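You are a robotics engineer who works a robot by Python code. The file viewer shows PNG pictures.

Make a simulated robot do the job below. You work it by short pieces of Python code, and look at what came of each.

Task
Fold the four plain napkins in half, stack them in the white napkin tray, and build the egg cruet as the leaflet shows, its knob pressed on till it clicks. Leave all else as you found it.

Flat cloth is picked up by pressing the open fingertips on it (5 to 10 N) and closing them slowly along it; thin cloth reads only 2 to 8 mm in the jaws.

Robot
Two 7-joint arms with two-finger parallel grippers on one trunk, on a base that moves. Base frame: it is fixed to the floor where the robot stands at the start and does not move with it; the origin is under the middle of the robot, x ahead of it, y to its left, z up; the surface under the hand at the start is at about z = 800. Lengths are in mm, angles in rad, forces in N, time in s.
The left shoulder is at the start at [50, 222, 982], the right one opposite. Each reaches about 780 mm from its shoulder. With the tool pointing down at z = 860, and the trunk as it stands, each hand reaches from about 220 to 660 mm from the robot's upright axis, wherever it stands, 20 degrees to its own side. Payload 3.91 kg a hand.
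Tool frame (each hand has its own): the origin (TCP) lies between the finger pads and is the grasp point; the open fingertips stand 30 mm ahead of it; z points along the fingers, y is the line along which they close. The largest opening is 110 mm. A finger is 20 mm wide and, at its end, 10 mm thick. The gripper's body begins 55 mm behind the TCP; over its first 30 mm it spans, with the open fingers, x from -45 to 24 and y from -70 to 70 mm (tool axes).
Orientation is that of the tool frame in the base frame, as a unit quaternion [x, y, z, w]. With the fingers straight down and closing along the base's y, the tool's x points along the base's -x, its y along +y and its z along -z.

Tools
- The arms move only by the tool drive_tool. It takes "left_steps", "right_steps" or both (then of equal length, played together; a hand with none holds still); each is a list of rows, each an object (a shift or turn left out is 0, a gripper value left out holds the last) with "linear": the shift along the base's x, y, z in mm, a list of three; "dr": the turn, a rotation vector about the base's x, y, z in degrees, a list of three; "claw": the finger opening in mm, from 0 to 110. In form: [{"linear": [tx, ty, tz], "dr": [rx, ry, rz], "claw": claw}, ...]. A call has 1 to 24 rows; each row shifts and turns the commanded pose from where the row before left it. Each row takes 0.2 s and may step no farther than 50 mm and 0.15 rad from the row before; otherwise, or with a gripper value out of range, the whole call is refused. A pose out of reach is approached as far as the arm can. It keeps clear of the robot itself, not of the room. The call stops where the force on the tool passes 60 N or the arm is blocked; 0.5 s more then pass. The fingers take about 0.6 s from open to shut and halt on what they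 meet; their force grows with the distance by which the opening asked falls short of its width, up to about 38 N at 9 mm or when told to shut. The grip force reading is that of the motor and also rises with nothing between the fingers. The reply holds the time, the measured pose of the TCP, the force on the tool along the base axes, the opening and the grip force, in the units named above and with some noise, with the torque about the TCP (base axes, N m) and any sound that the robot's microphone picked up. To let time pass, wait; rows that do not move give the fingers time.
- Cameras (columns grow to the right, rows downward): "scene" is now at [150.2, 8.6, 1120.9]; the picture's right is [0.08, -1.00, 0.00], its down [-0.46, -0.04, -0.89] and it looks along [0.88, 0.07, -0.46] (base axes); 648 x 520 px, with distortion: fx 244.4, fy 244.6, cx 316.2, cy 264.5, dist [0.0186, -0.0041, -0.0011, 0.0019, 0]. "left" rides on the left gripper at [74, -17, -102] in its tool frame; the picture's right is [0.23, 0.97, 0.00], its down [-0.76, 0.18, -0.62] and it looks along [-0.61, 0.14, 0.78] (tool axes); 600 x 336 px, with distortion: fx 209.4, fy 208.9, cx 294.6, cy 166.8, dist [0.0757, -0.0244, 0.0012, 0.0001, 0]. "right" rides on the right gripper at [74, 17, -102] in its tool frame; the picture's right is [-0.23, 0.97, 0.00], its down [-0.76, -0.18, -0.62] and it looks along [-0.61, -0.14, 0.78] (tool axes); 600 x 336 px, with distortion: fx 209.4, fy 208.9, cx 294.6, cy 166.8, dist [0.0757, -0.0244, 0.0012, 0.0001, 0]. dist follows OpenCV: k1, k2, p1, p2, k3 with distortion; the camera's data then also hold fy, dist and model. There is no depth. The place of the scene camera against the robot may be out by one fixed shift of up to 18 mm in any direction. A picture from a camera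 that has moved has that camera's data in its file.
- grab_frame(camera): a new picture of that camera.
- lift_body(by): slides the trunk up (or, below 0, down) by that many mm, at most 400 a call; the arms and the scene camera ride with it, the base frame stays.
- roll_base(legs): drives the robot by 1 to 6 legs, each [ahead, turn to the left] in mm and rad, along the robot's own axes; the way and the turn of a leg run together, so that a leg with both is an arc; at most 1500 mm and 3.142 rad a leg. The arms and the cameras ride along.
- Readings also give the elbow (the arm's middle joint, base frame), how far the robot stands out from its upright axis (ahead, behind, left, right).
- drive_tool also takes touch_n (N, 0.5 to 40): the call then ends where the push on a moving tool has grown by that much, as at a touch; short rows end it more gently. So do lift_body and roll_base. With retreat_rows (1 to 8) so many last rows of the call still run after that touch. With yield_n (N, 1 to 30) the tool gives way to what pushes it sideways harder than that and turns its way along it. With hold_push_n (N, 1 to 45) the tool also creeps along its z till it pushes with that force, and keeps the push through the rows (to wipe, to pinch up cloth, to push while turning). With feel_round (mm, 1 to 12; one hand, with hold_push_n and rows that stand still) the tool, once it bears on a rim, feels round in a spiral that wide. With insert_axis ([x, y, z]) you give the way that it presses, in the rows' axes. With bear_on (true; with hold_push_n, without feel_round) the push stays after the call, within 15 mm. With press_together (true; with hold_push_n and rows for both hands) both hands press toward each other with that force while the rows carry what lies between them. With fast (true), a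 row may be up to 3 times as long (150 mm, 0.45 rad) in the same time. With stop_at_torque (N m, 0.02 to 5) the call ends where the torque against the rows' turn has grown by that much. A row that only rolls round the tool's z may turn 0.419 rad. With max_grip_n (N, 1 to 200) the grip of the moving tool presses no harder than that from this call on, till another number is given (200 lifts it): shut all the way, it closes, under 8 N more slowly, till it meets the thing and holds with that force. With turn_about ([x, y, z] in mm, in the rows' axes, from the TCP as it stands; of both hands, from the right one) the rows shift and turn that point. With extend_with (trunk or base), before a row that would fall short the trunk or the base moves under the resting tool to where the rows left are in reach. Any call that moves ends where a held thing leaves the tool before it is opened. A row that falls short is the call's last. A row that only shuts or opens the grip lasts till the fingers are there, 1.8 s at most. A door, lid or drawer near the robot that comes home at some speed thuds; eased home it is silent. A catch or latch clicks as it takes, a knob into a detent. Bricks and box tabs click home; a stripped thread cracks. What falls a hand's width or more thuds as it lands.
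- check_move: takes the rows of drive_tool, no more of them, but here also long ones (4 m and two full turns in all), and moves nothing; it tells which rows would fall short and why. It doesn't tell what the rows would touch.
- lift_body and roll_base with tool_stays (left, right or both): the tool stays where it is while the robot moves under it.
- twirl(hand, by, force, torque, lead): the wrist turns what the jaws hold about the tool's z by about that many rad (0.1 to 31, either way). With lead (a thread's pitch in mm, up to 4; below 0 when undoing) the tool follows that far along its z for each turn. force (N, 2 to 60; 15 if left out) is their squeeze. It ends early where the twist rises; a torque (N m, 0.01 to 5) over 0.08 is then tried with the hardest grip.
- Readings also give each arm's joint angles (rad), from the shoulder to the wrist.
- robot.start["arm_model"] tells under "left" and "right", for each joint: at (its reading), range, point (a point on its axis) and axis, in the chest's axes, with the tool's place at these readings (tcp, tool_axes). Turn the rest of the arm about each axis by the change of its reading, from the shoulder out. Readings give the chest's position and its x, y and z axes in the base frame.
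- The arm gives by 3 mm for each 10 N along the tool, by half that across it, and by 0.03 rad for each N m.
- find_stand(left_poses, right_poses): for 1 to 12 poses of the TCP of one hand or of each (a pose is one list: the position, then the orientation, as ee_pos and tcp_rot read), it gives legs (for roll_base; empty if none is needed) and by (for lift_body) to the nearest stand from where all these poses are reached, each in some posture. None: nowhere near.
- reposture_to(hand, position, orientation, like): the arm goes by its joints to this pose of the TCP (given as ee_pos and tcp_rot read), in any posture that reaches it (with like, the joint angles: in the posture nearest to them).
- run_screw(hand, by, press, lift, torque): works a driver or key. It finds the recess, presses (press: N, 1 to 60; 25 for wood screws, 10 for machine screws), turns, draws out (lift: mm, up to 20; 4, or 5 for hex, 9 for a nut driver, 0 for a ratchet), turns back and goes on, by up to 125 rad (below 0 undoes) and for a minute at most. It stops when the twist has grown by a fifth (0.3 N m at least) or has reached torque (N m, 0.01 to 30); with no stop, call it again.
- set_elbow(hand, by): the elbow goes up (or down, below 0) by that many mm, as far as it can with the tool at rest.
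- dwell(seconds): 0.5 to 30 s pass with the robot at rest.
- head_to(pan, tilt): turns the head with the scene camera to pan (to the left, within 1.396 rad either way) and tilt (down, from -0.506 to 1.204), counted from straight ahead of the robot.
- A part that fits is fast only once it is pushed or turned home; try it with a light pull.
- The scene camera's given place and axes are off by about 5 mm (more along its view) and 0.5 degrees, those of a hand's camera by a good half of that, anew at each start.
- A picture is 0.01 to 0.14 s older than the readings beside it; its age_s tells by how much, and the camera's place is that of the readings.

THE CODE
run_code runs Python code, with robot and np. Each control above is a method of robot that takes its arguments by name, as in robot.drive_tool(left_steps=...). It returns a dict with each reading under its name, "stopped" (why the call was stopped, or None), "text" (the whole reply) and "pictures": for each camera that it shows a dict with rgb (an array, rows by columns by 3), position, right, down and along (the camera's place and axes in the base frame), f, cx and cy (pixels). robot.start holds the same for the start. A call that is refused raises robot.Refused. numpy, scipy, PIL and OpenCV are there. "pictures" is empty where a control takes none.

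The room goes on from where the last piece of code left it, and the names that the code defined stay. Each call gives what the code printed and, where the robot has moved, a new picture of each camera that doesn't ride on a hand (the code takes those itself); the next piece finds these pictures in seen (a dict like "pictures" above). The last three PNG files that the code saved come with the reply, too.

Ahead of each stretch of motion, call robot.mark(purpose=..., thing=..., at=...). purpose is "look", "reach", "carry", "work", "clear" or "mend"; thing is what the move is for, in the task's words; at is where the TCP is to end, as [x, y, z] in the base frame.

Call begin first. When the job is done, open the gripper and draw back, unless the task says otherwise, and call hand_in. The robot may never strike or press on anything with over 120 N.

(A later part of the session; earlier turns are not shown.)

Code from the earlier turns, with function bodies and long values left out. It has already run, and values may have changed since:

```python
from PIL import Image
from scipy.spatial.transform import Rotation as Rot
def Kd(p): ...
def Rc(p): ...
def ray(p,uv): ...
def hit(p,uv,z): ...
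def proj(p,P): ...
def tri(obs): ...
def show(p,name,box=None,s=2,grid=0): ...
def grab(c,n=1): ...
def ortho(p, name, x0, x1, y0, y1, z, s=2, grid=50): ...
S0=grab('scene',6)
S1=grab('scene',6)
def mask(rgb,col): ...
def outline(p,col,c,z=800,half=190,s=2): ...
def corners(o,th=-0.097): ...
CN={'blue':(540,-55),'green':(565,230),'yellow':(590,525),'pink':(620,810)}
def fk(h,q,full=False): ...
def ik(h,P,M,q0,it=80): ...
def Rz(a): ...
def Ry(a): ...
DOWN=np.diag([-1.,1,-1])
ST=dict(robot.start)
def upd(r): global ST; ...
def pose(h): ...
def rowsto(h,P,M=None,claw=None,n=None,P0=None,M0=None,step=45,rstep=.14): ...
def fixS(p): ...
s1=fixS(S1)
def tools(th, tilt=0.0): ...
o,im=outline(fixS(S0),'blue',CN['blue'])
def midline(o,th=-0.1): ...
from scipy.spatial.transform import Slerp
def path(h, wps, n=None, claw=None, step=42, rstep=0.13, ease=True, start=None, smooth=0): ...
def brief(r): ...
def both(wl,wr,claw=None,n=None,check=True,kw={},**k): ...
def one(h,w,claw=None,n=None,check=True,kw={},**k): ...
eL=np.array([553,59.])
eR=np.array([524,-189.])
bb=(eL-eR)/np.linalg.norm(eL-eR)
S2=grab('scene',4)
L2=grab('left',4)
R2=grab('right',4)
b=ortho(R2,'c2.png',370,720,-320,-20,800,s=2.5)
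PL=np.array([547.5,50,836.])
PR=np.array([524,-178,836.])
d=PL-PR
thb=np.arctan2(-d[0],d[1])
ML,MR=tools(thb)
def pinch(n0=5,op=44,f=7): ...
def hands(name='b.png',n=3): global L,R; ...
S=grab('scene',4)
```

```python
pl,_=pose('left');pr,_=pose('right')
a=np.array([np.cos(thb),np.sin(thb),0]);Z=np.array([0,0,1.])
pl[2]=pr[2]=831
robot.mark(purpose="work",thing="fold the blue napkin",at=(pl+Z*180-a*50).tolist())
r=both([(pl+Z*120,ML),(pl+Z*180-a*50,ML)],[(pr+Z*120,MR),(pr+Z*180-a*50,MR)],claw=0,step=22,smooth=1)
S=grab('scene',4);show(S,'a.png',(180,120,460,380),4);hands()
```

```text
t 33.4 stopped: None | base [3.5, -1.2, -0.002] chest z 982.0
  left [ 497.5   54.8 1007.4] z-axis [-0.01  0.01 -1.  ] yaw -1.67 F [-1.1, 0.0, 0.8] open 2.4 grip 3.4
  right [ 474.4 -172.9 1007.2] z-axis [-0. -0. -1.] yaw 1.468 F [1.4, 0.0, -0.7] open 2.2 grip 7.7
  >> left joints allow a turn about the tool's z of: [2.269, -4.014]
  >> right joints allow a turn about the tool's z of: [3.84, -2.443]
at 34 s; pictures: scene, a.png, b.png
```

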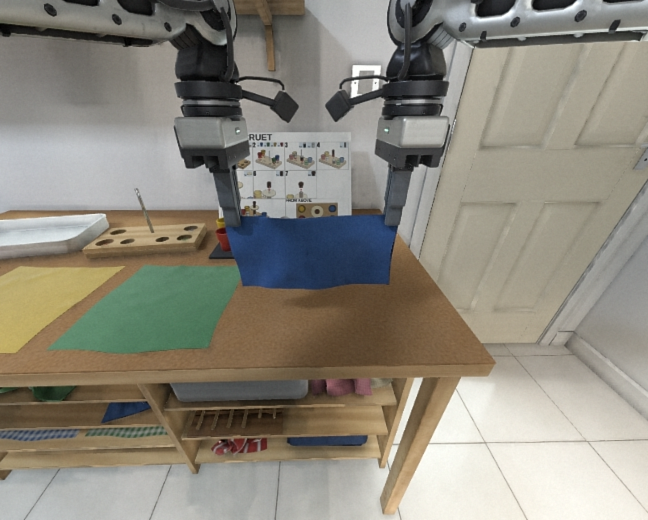

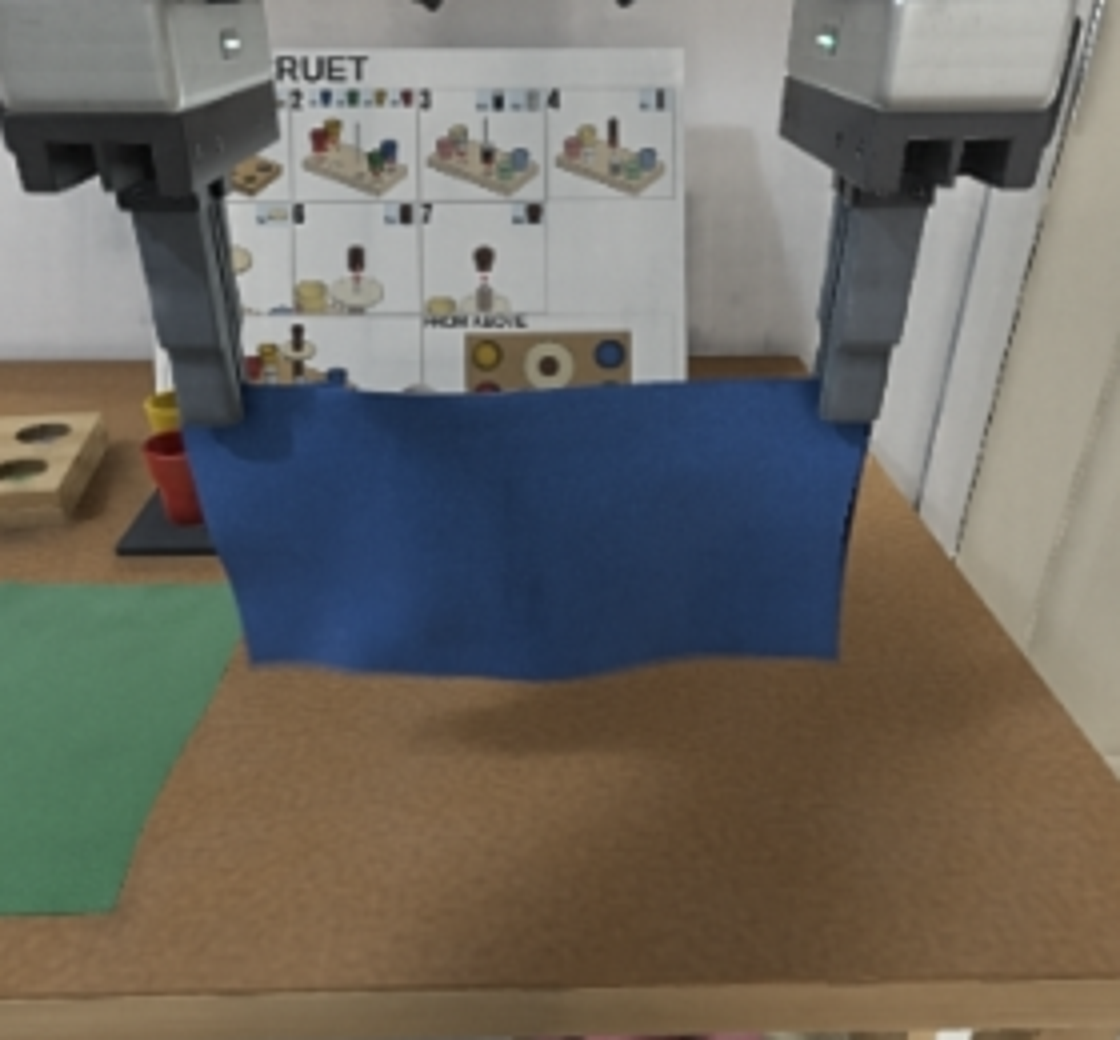

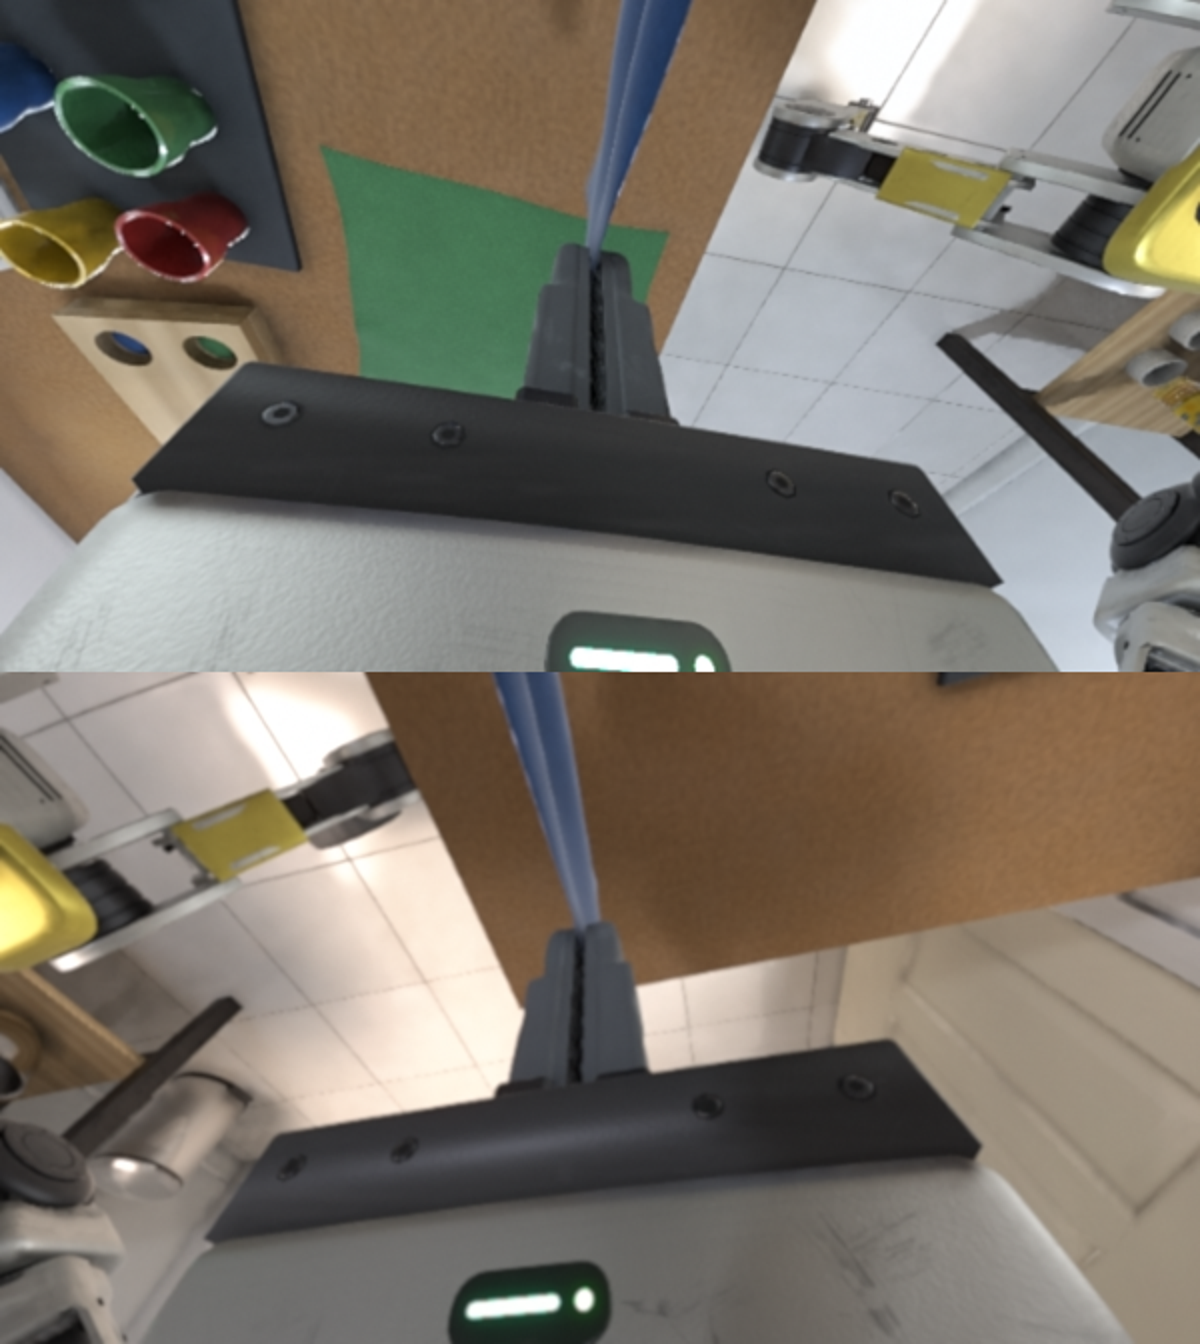

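```python
L3,R3=L,R
ortho(L,'c1.png',-1200,700,-200,1600,0,s=.45,grid=200);ortho(R,'c2.png',-1200,700,-1200,200,0,s=.45,grid=200)
Image.fromarray(np.hstack([np.array(Image.open('c1.png')),np.array(Image.open('c2.png'))])).save('c.png')
print(hit(L,(470,170),0),hit(R,(118,165),0))
TH=-0.097
def uv(p): return np.array([np.cos(TH)*p[0]+np.sin(TH)*p[1],-np.sin(TH)*p[0]+np.cos(TH)*p[1]])
def xy(p): return np.array([np.cos(TH)*p[0]-np.sin(TH)*p[1],np.sin(TH)*p[0]+np.cos(TH)*p[1]])
FOOT=np.array([[255,222],[255,-222],[-290,240],[-290,-240]],float)
def simlegs(legs,s=None):
    x,y,h=ST['robot x, y, heading'] if s is None else s;worst=-1e9;tr=[]
    for a,t in legs:
        for i in range(40):
            h+=t/80;x+=a/40*np.cos(h);y+=a/40*np.sin(h);h+=t/80
            c=FOOT@Rz(h)[:2,:2].T+[x,y];worst=max(worst,max(uv(k)[0] for k in c));tr.append((x,y,h))
    return np.array([x,y,h]),worst,np.array(tr)
from scipy.optimize import least_squares
def solvelegs(f,x0,goal):
    s=least_squares(lambda p:(simlegs(f(p))[0]-goal)*[1,1,500],x0,x_scale=np.abs(x0)+.1);legs=[[float(a),float(t)] for a,t in f(s.x)]
    e,w,tr=simlegs(legs);print(np.round(legs,3).tolist(),'end',e,'uv',uv(e),'wheel reach u',round(w));return legs
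goal=np.r_[xy((200,640)),0.11]
for l3 in(150,250,350):
    legs=solvelegs(lambda p:[[0,p[0]],[p[1],0],[l3,p[2]]],np.array([1.3,500,-1.2]),goal)
```

```text
[-783.42  741.81    0.  ] [-879.88 -557.69    0.  ]
[[0.0, 1.296], [548.301, 0.0], [150.0, -1.184]] end [261.04 617.62   0.11] uv [200. 640.] wheel reach u 498
[[0.0, 1.387], [468.165, 0.0], [250.0, -1.275]] end [261.04 617.62   0.11] uv [200. 640.] wheel reach u 495
[[0.0, 1.49], [388.723, 0.0], [350.0, -1.378]] end [261.04 617.62   0.11] uv [200. 640.] wheel reach u 495
at 34 s; pictures: c1.png, c2.png, c.png
```

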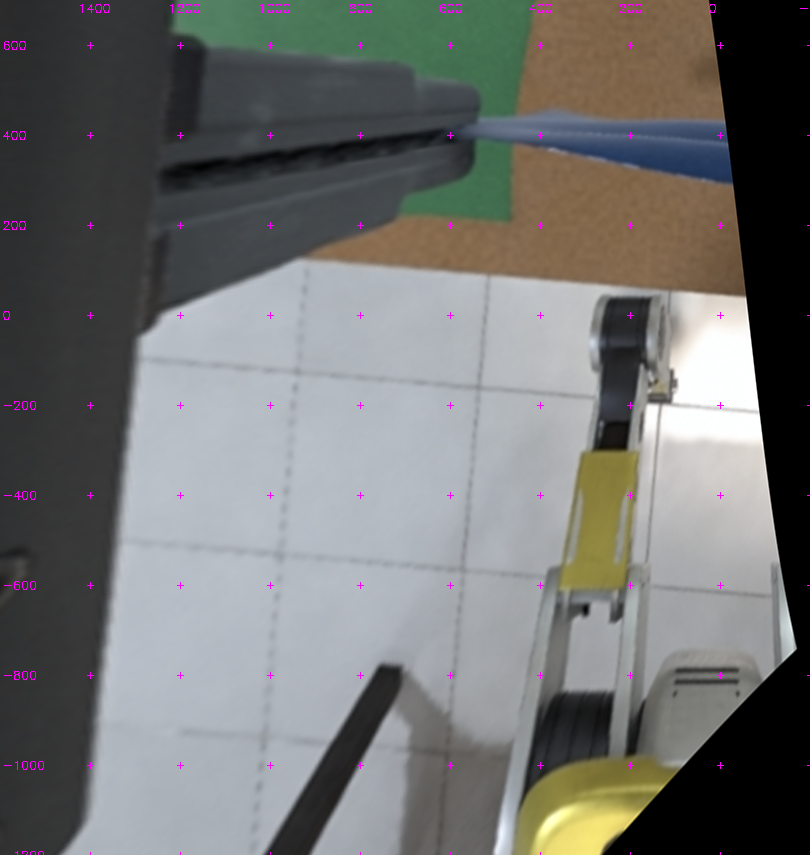

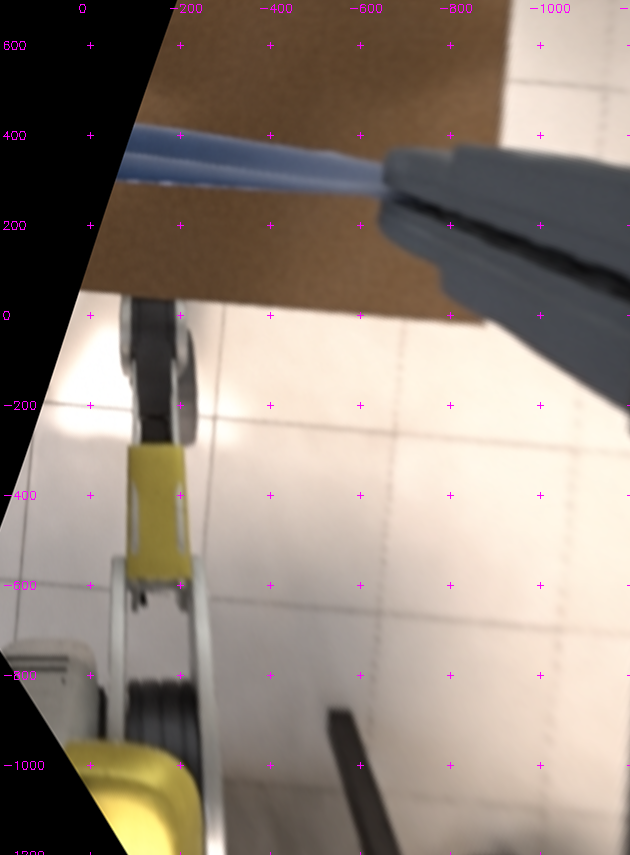

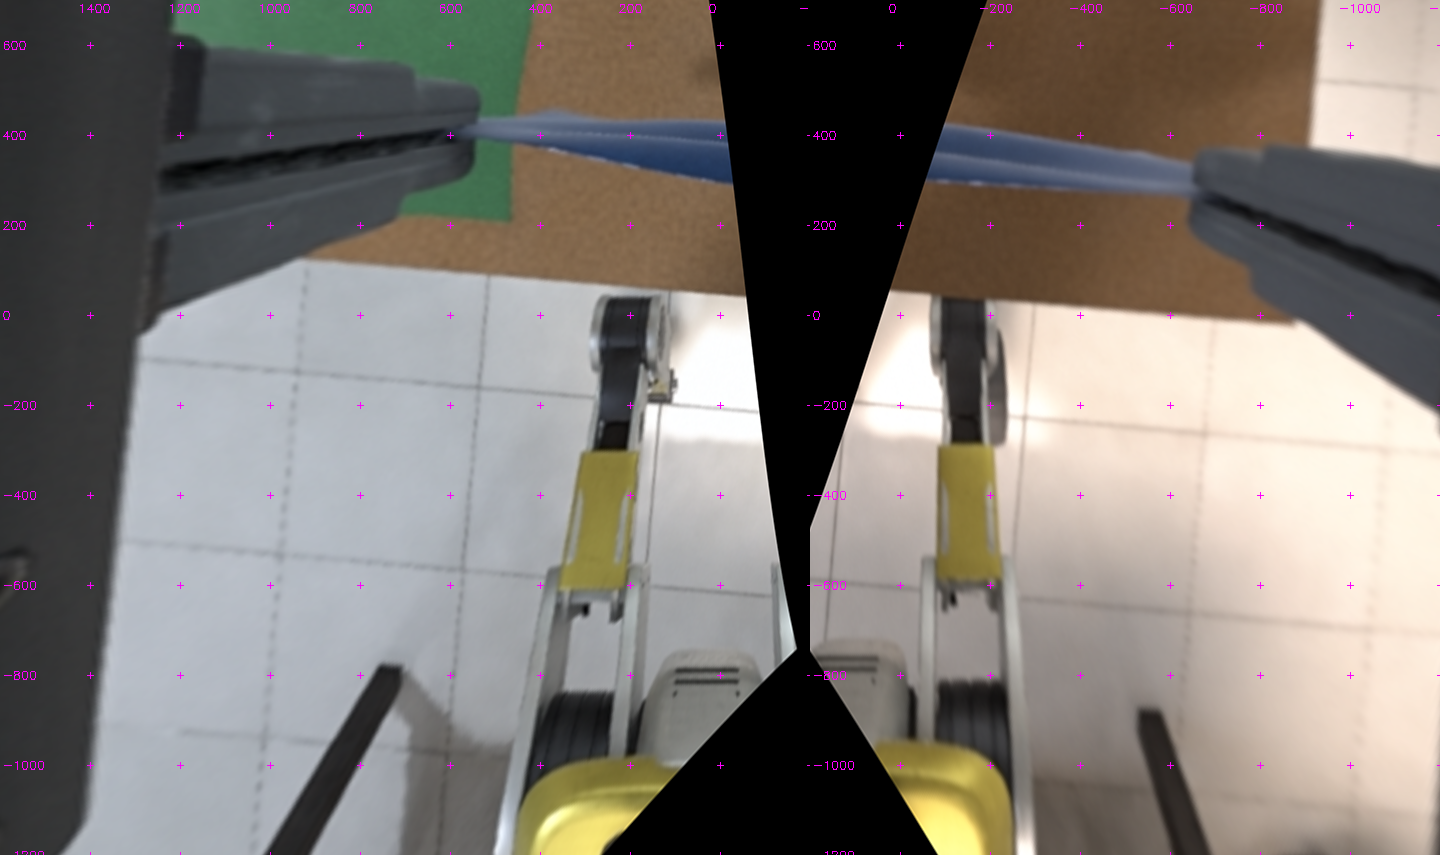

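```python
show(S1,'a.png',(260,380,440,520),6,grid=10);show(L3,'b.png',(360,30,600,170),6,grid=10);show(R3,'c.png',(0,10,240,160),6,grid=10)
```

```text
at 34 s; pictures: a.png, b.png, c.png
```

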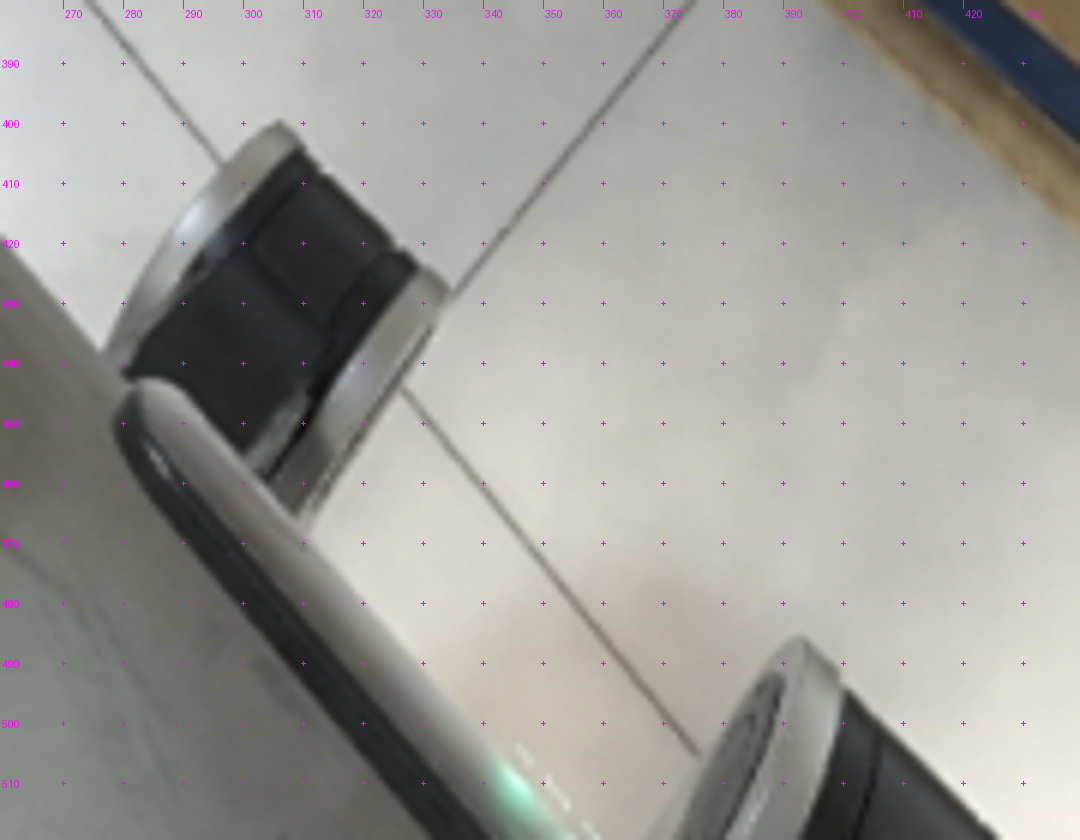

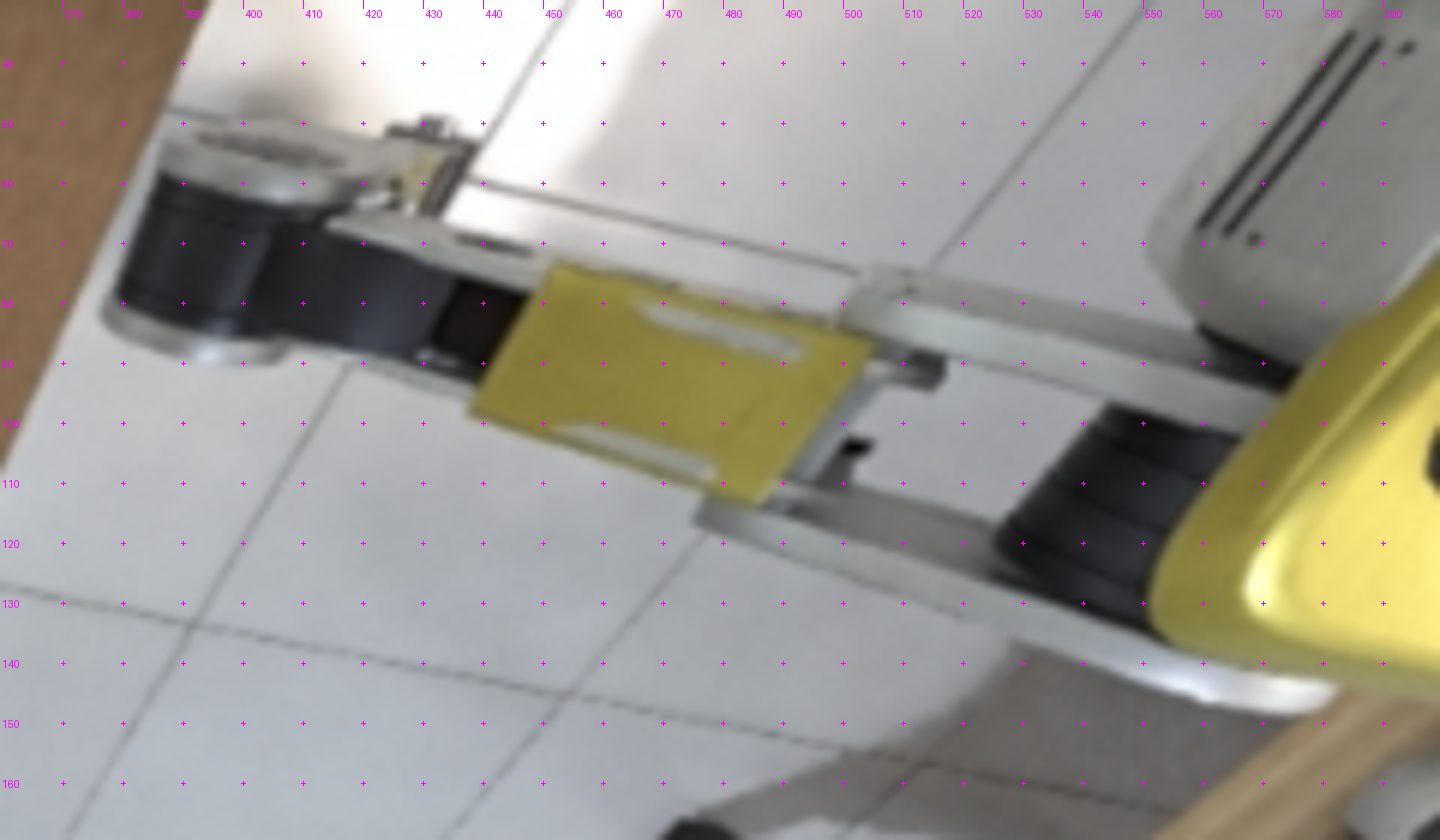

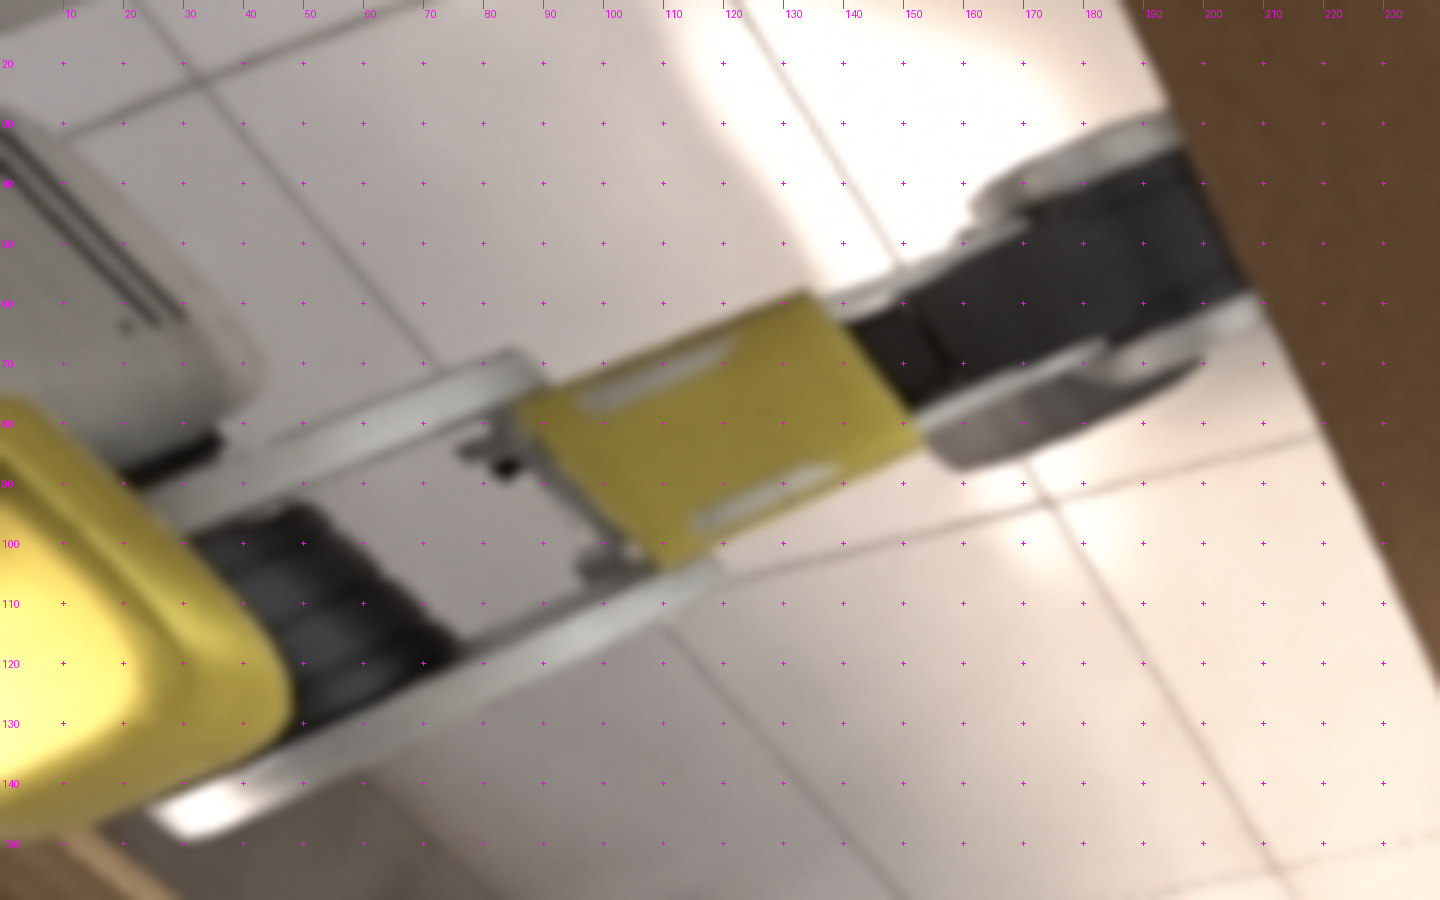

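```python
print('knee outer',tri([(s1,(306,400)),(L3,(377,81))]),'inner',tri([(s1,(334,428)),(L3,(386,54))]))
goal=np.r_[xy((205,640)),0.11]
legs=solvelegs(lambda p:[[80,p[0]],[p[1],0],[200,p[2]]],np.array([1.3,500,-1.2]),goal)
robot.mark(purpose="carry",thing="blue napkin to the napkin tray",at=[745,720,1007])
r=brief(robot.roll_base(legs=legs));print(r['text'])
S=grab('scene',4);show(S,'a.png',s=2);hands()
```

```text
knee outer (array([210.84, 160.07, 402.82]), [array([0.9, 1.2]), array([-0.5,  1.1])]) inner (array([211.49,  78.32, 397.26]), [array([-0.8, -1.1]), array([ 0.5, -1. ])])
[[80.0, 1.412], [448.172, 0.0], [200.0, -1.3]] end [266.02 617.14   0.11] uv [205. 640.] wheel reach u 501
t 43.8 stopped: None | base [258.8, 607.9, 0.12] chest z 982.0
  left [ 749.2  719.9 1007.3] z-axis [-0.01 -0.   -1.  ] yaw -1.559 F [1.0, -0.7, 0.6] open 2.0 grip 37.8
  right [ 753.4  491.4 1007.8] z-axis [-0.   -0.01 -1.  ] yaw 1.586 F [-0.6, 0.3, 0.0] open 2.2 grip 8.2
time: 43.8
left_ee_pos: [749.2, 719.9, 1007.3]
left_tcp_rot: [0.711, -0.703, -0.002, 0.002]
left_ft_force: [1.0, -0.7, 0.6]
left_torque: [0.08, -0.01, -0.06]
left_opening: 2.0
left_grasp_force: 37.8
left_joint angles: [2.257, 0.14, -2.037, 1.061, -0.819, 1.648, -0.894]
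left_elbow: [516.0, 885.0, 1163.0]
right_ee_pos: [753.4, 491.4, 1007.8]
right_tcp_rot: [0.702, 0.713, -0.003, 0.001]
right_ft_force: [-0.6, 0.3, 0.0]
right_torque: [0.04, -0.11, 0.07]
right_opening: 2.2
right_grasp_force: 8.2
right_joint angles: [2.337, 0.501, -2.059, 1.365, -0.92, 1.658, -0.745]
right_elbow: [552.0, 290.0, 1162.0]
trunk travel left (down, up): [-224.0, 259.0]
robot x, y, heading: [258.8, 607.9, 0.12]
stands out: [560.0, 290.0, 320.0, 420.0]
chest position: [261.5, 607.1, 982.0]
chest axes: [[0.993, 0.118, 0.0001], [-0.118, 0.993, 0.0], [-0.0001, 0.0, 1.0]]
head pan, tilt: [-0.12, 0.55]
at 44 s; pictures: scene, a.png, b.png
```

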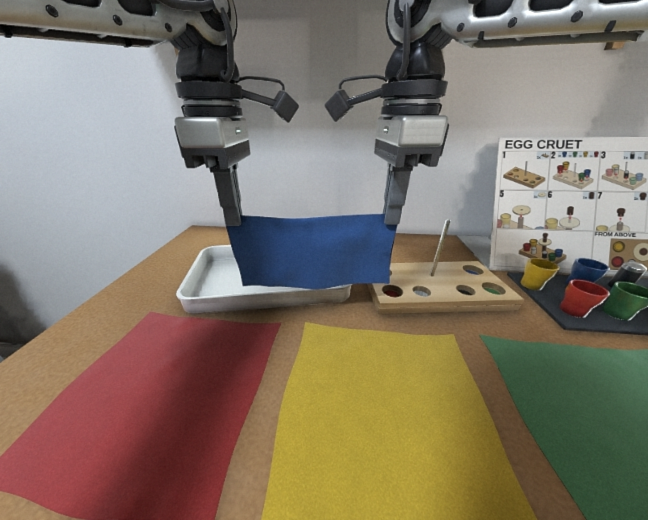

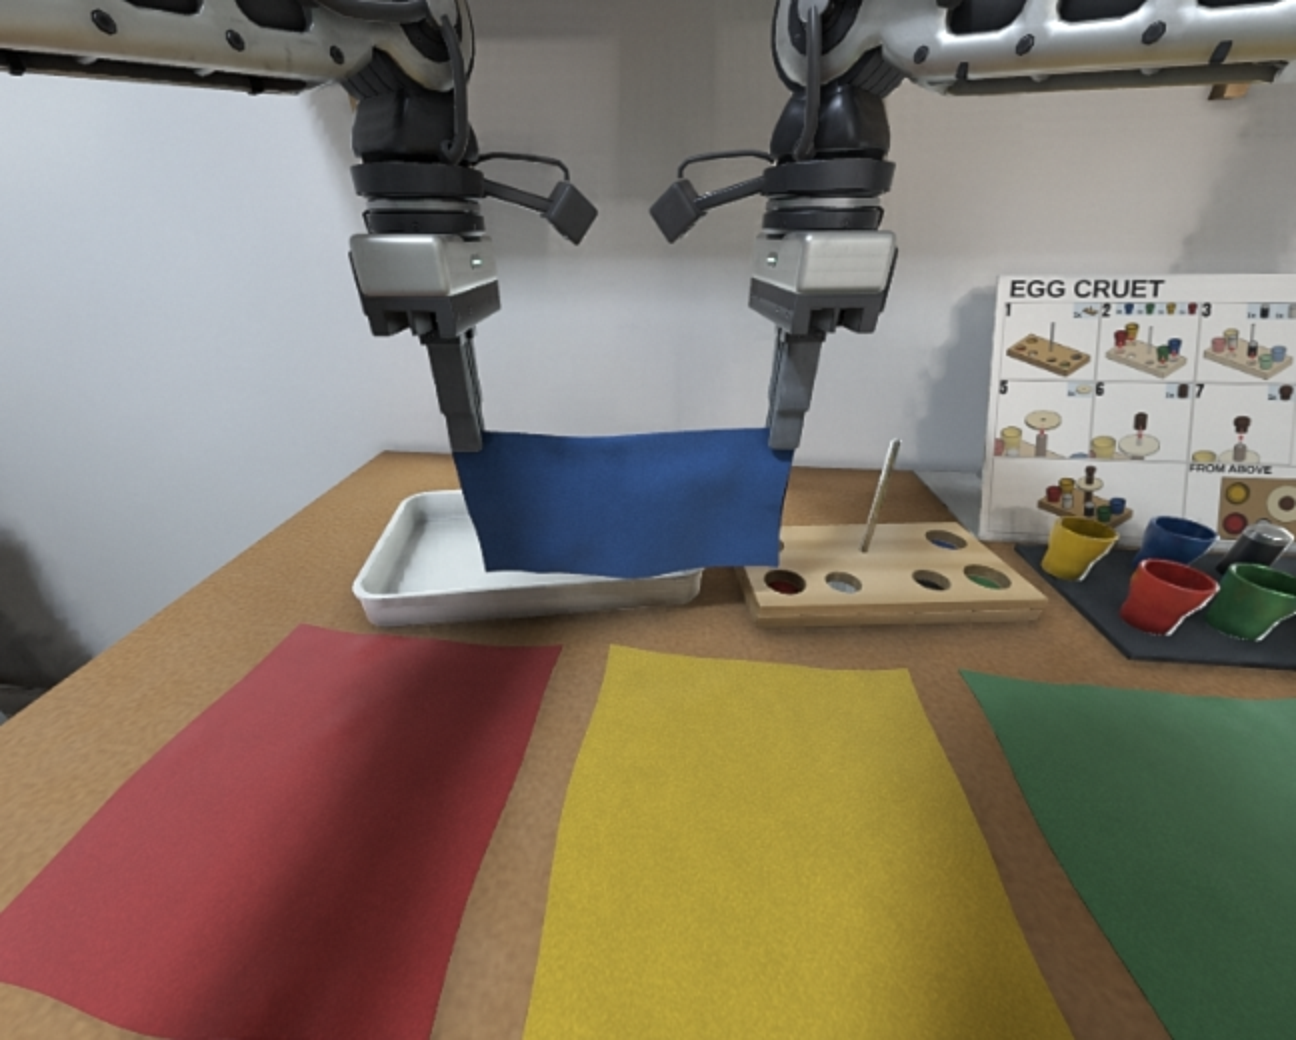

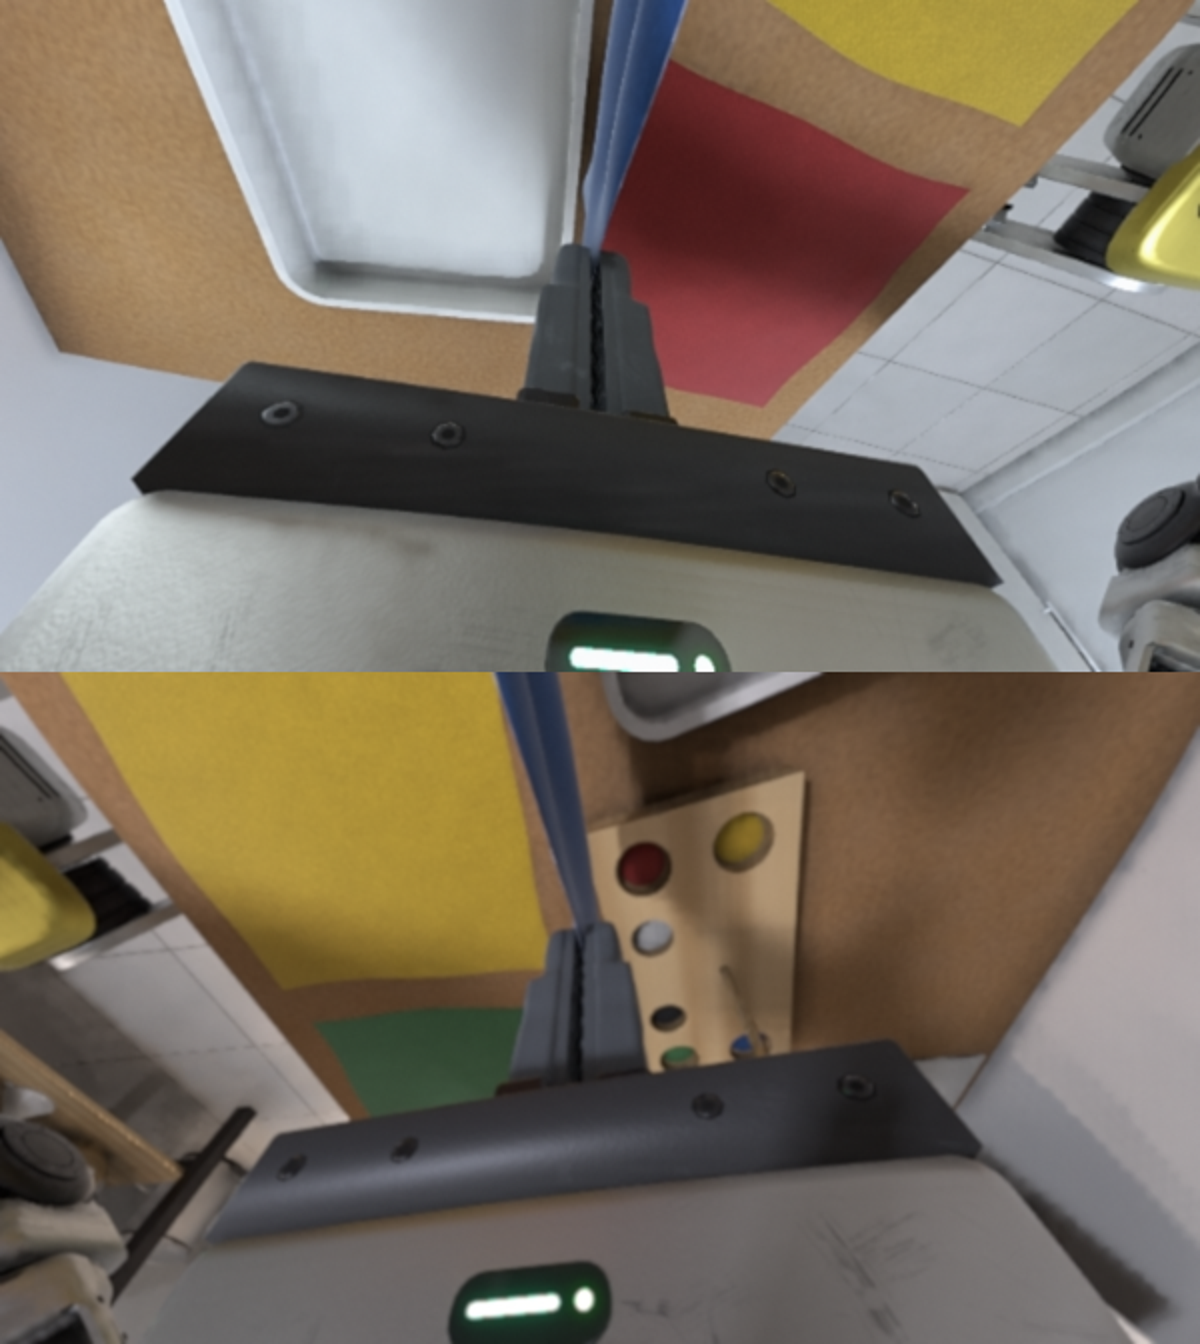

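```python
S4,L4,R4=S,L,R
def fixS(p,d=(2,-13,0),h=None):
    p=dict(p);h=ST['robot x, y, heading'][2] if h is None else h;p['position']=p['position']+Rz(h)@np.array(d,float);return p
s4=fixS(S4)
def cat(names,out,ax=1):
    ims=[np.array(Image.open(n).convert('RGB')) for n in names];m=max(i.shape[1-ax] for i in ims)
    ims=[np.pad(i,[(0,m-i.shape[0]),(0,0),(0,0)] if ax==1 else [(0,0),(0,m-i.shape[1]),(0,0)]) for i in ims]
    Image.fromarray(np.concatenate(ims,ax)).save(out)
import os
os.makedirs('/tmp/w',exist_ok=True)
def T(n): return '/tmp/w/'+n+'.bmp'
for z,o in((838,'a.png'),(803,'b.png')):
    ortho(L4,T('1'),700,1050,600,950,z,s=2);ortho(R4,T('2'),700,1050,300,650,z,s=2);cat([T('1'),T('2')],o)
ortho(s4,'c.png',700,1050,250,950,838,s=2)
```

```text
at 44 s; pictures: a.png, b.png, c.png
```

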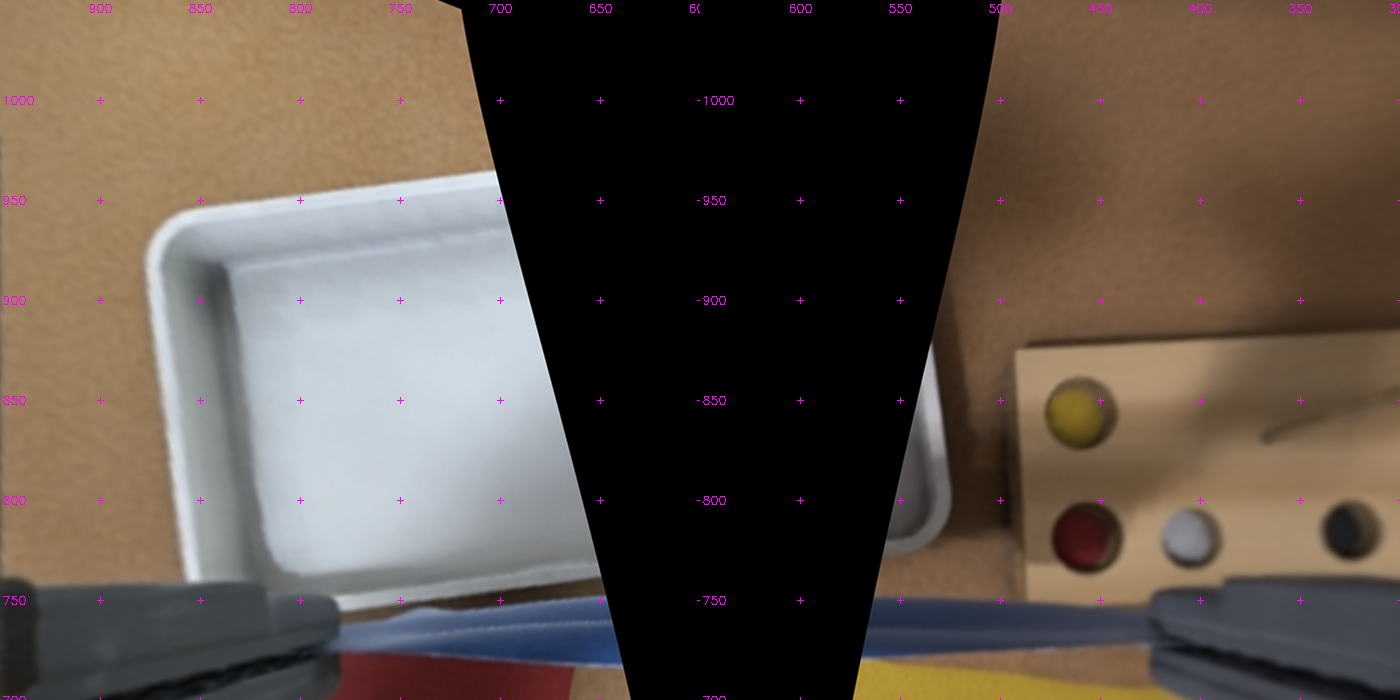

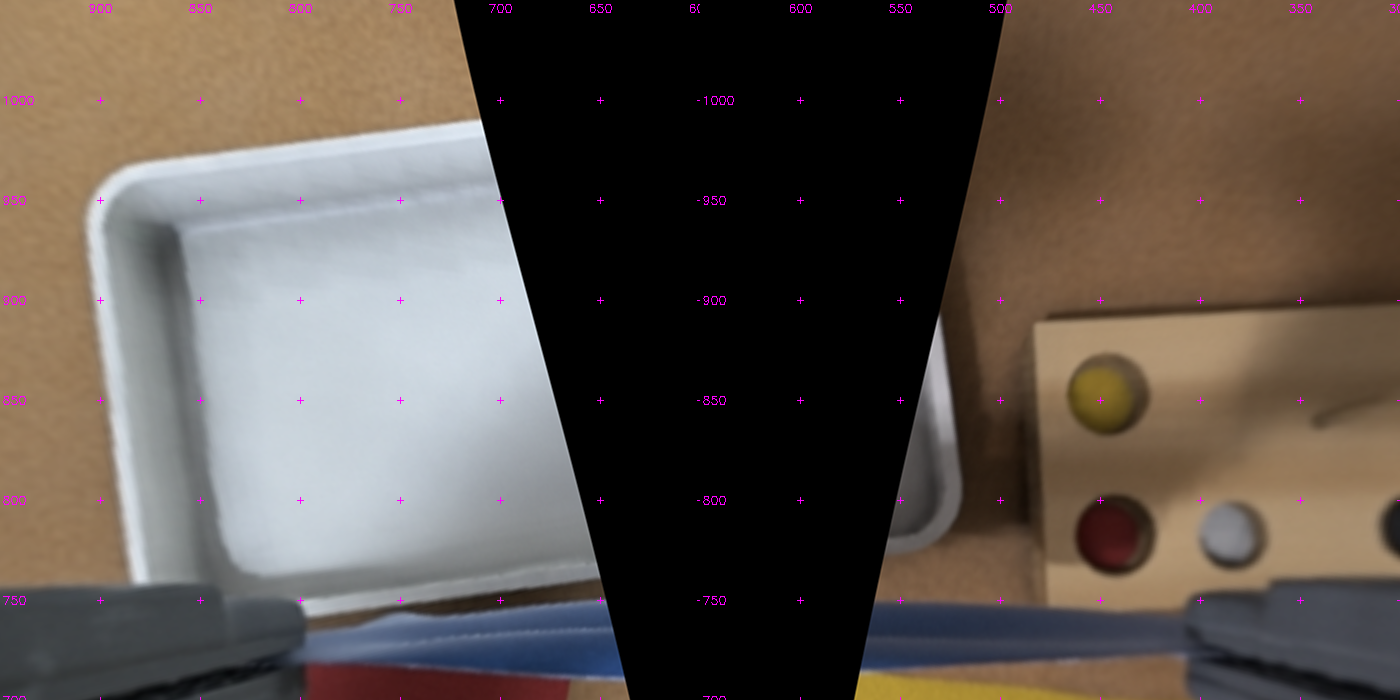

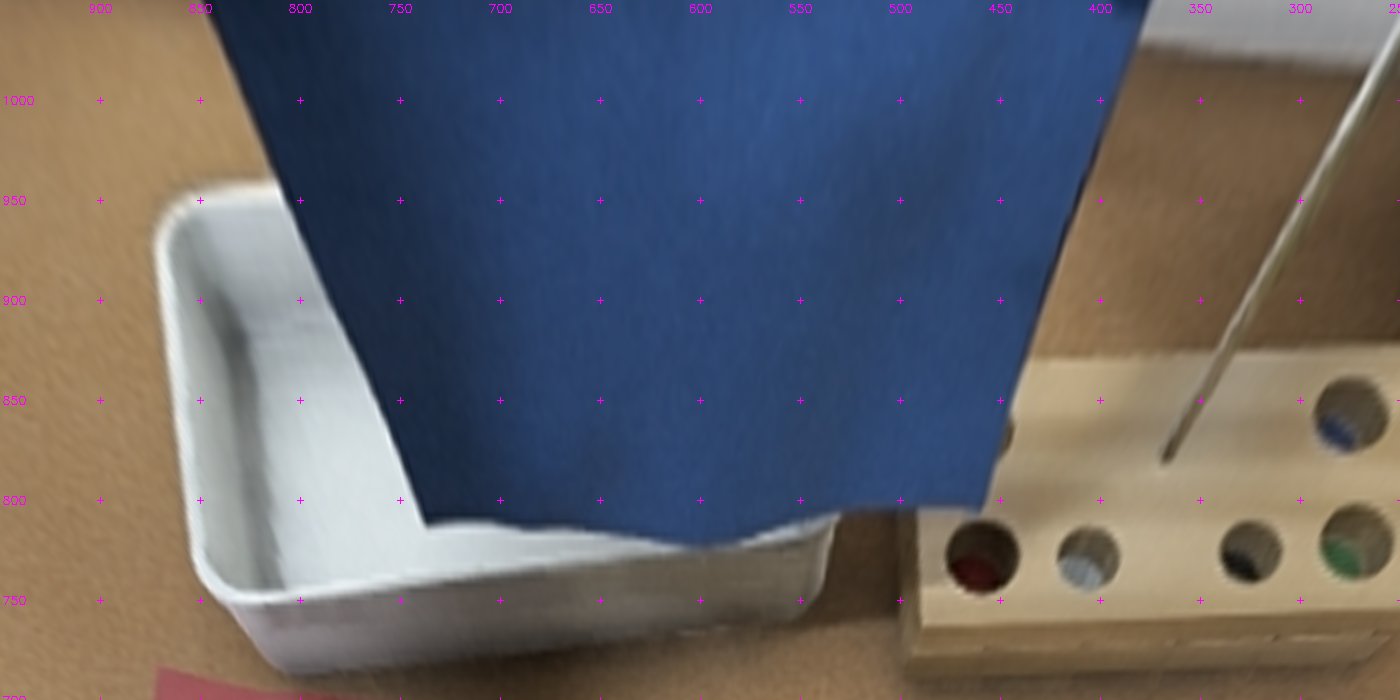

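```python
tht=0.127;ta=np.array([np.cos(tht),np.sin(tht),0]);tb=np.array([-np.sin(tht),np.cos(tht),0]);TA,TB=944.,586.
def traypose(a,z,tilt,sep,b=None):
    ML,MR=tools(tht,np.radians(tilt));c=ta*a+tb*(TB if b is None else b)+Z*z-30*ML[:,2]
    return (c+tb*sep/2,ML),(c-tb*sep/2,MR)
def split(ws): return [w[0] for w in ws],[w[1] for w in ws]
upd(robot.grab_frame(camera='scene')) if False else None
sep=np.linalg.norm(pose('left')[0]-pose('right')[0]);print(sep)
ws=[traypose(930,972,18,sep),traypose(1018,935,30,sep)]
robot.mark(purpose="carry",thing="blue napkin to the napkin tray",at=traypose(900,817,30,sep)[0][0].tolist())
r=both(*split(ws),step=24,rstep=.07,smooth=1)
S=grab('scene',4);show(S,'a.png',(120,120,480,360),4);hands()
```

```text
228.539143255592
t 46.8 stopped: None | base [258.9, 607.9, 0.12] chest z 981.9
  left [906.1 821.7 960.8] z-axis [ 0.5   0.07 -0.86] yaw -1.442 F [-0.5, -0.4, -0.3] open 2.0 grip 37.9
  right [935.4 594.9 960.8] z-axis [ 0.5   0.06 -0.87] yaw 1.701 F [-0.6, -0.3, 2.1] open 2.2 grip 7.9
  >> left joints allow a turn about the tool's z of: [1.92, -4.014]
  >> right joints allow a turn about the tool's z of: [4.014, -1.92]
at 48 s; pictures: scene, a.png, b.png
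```

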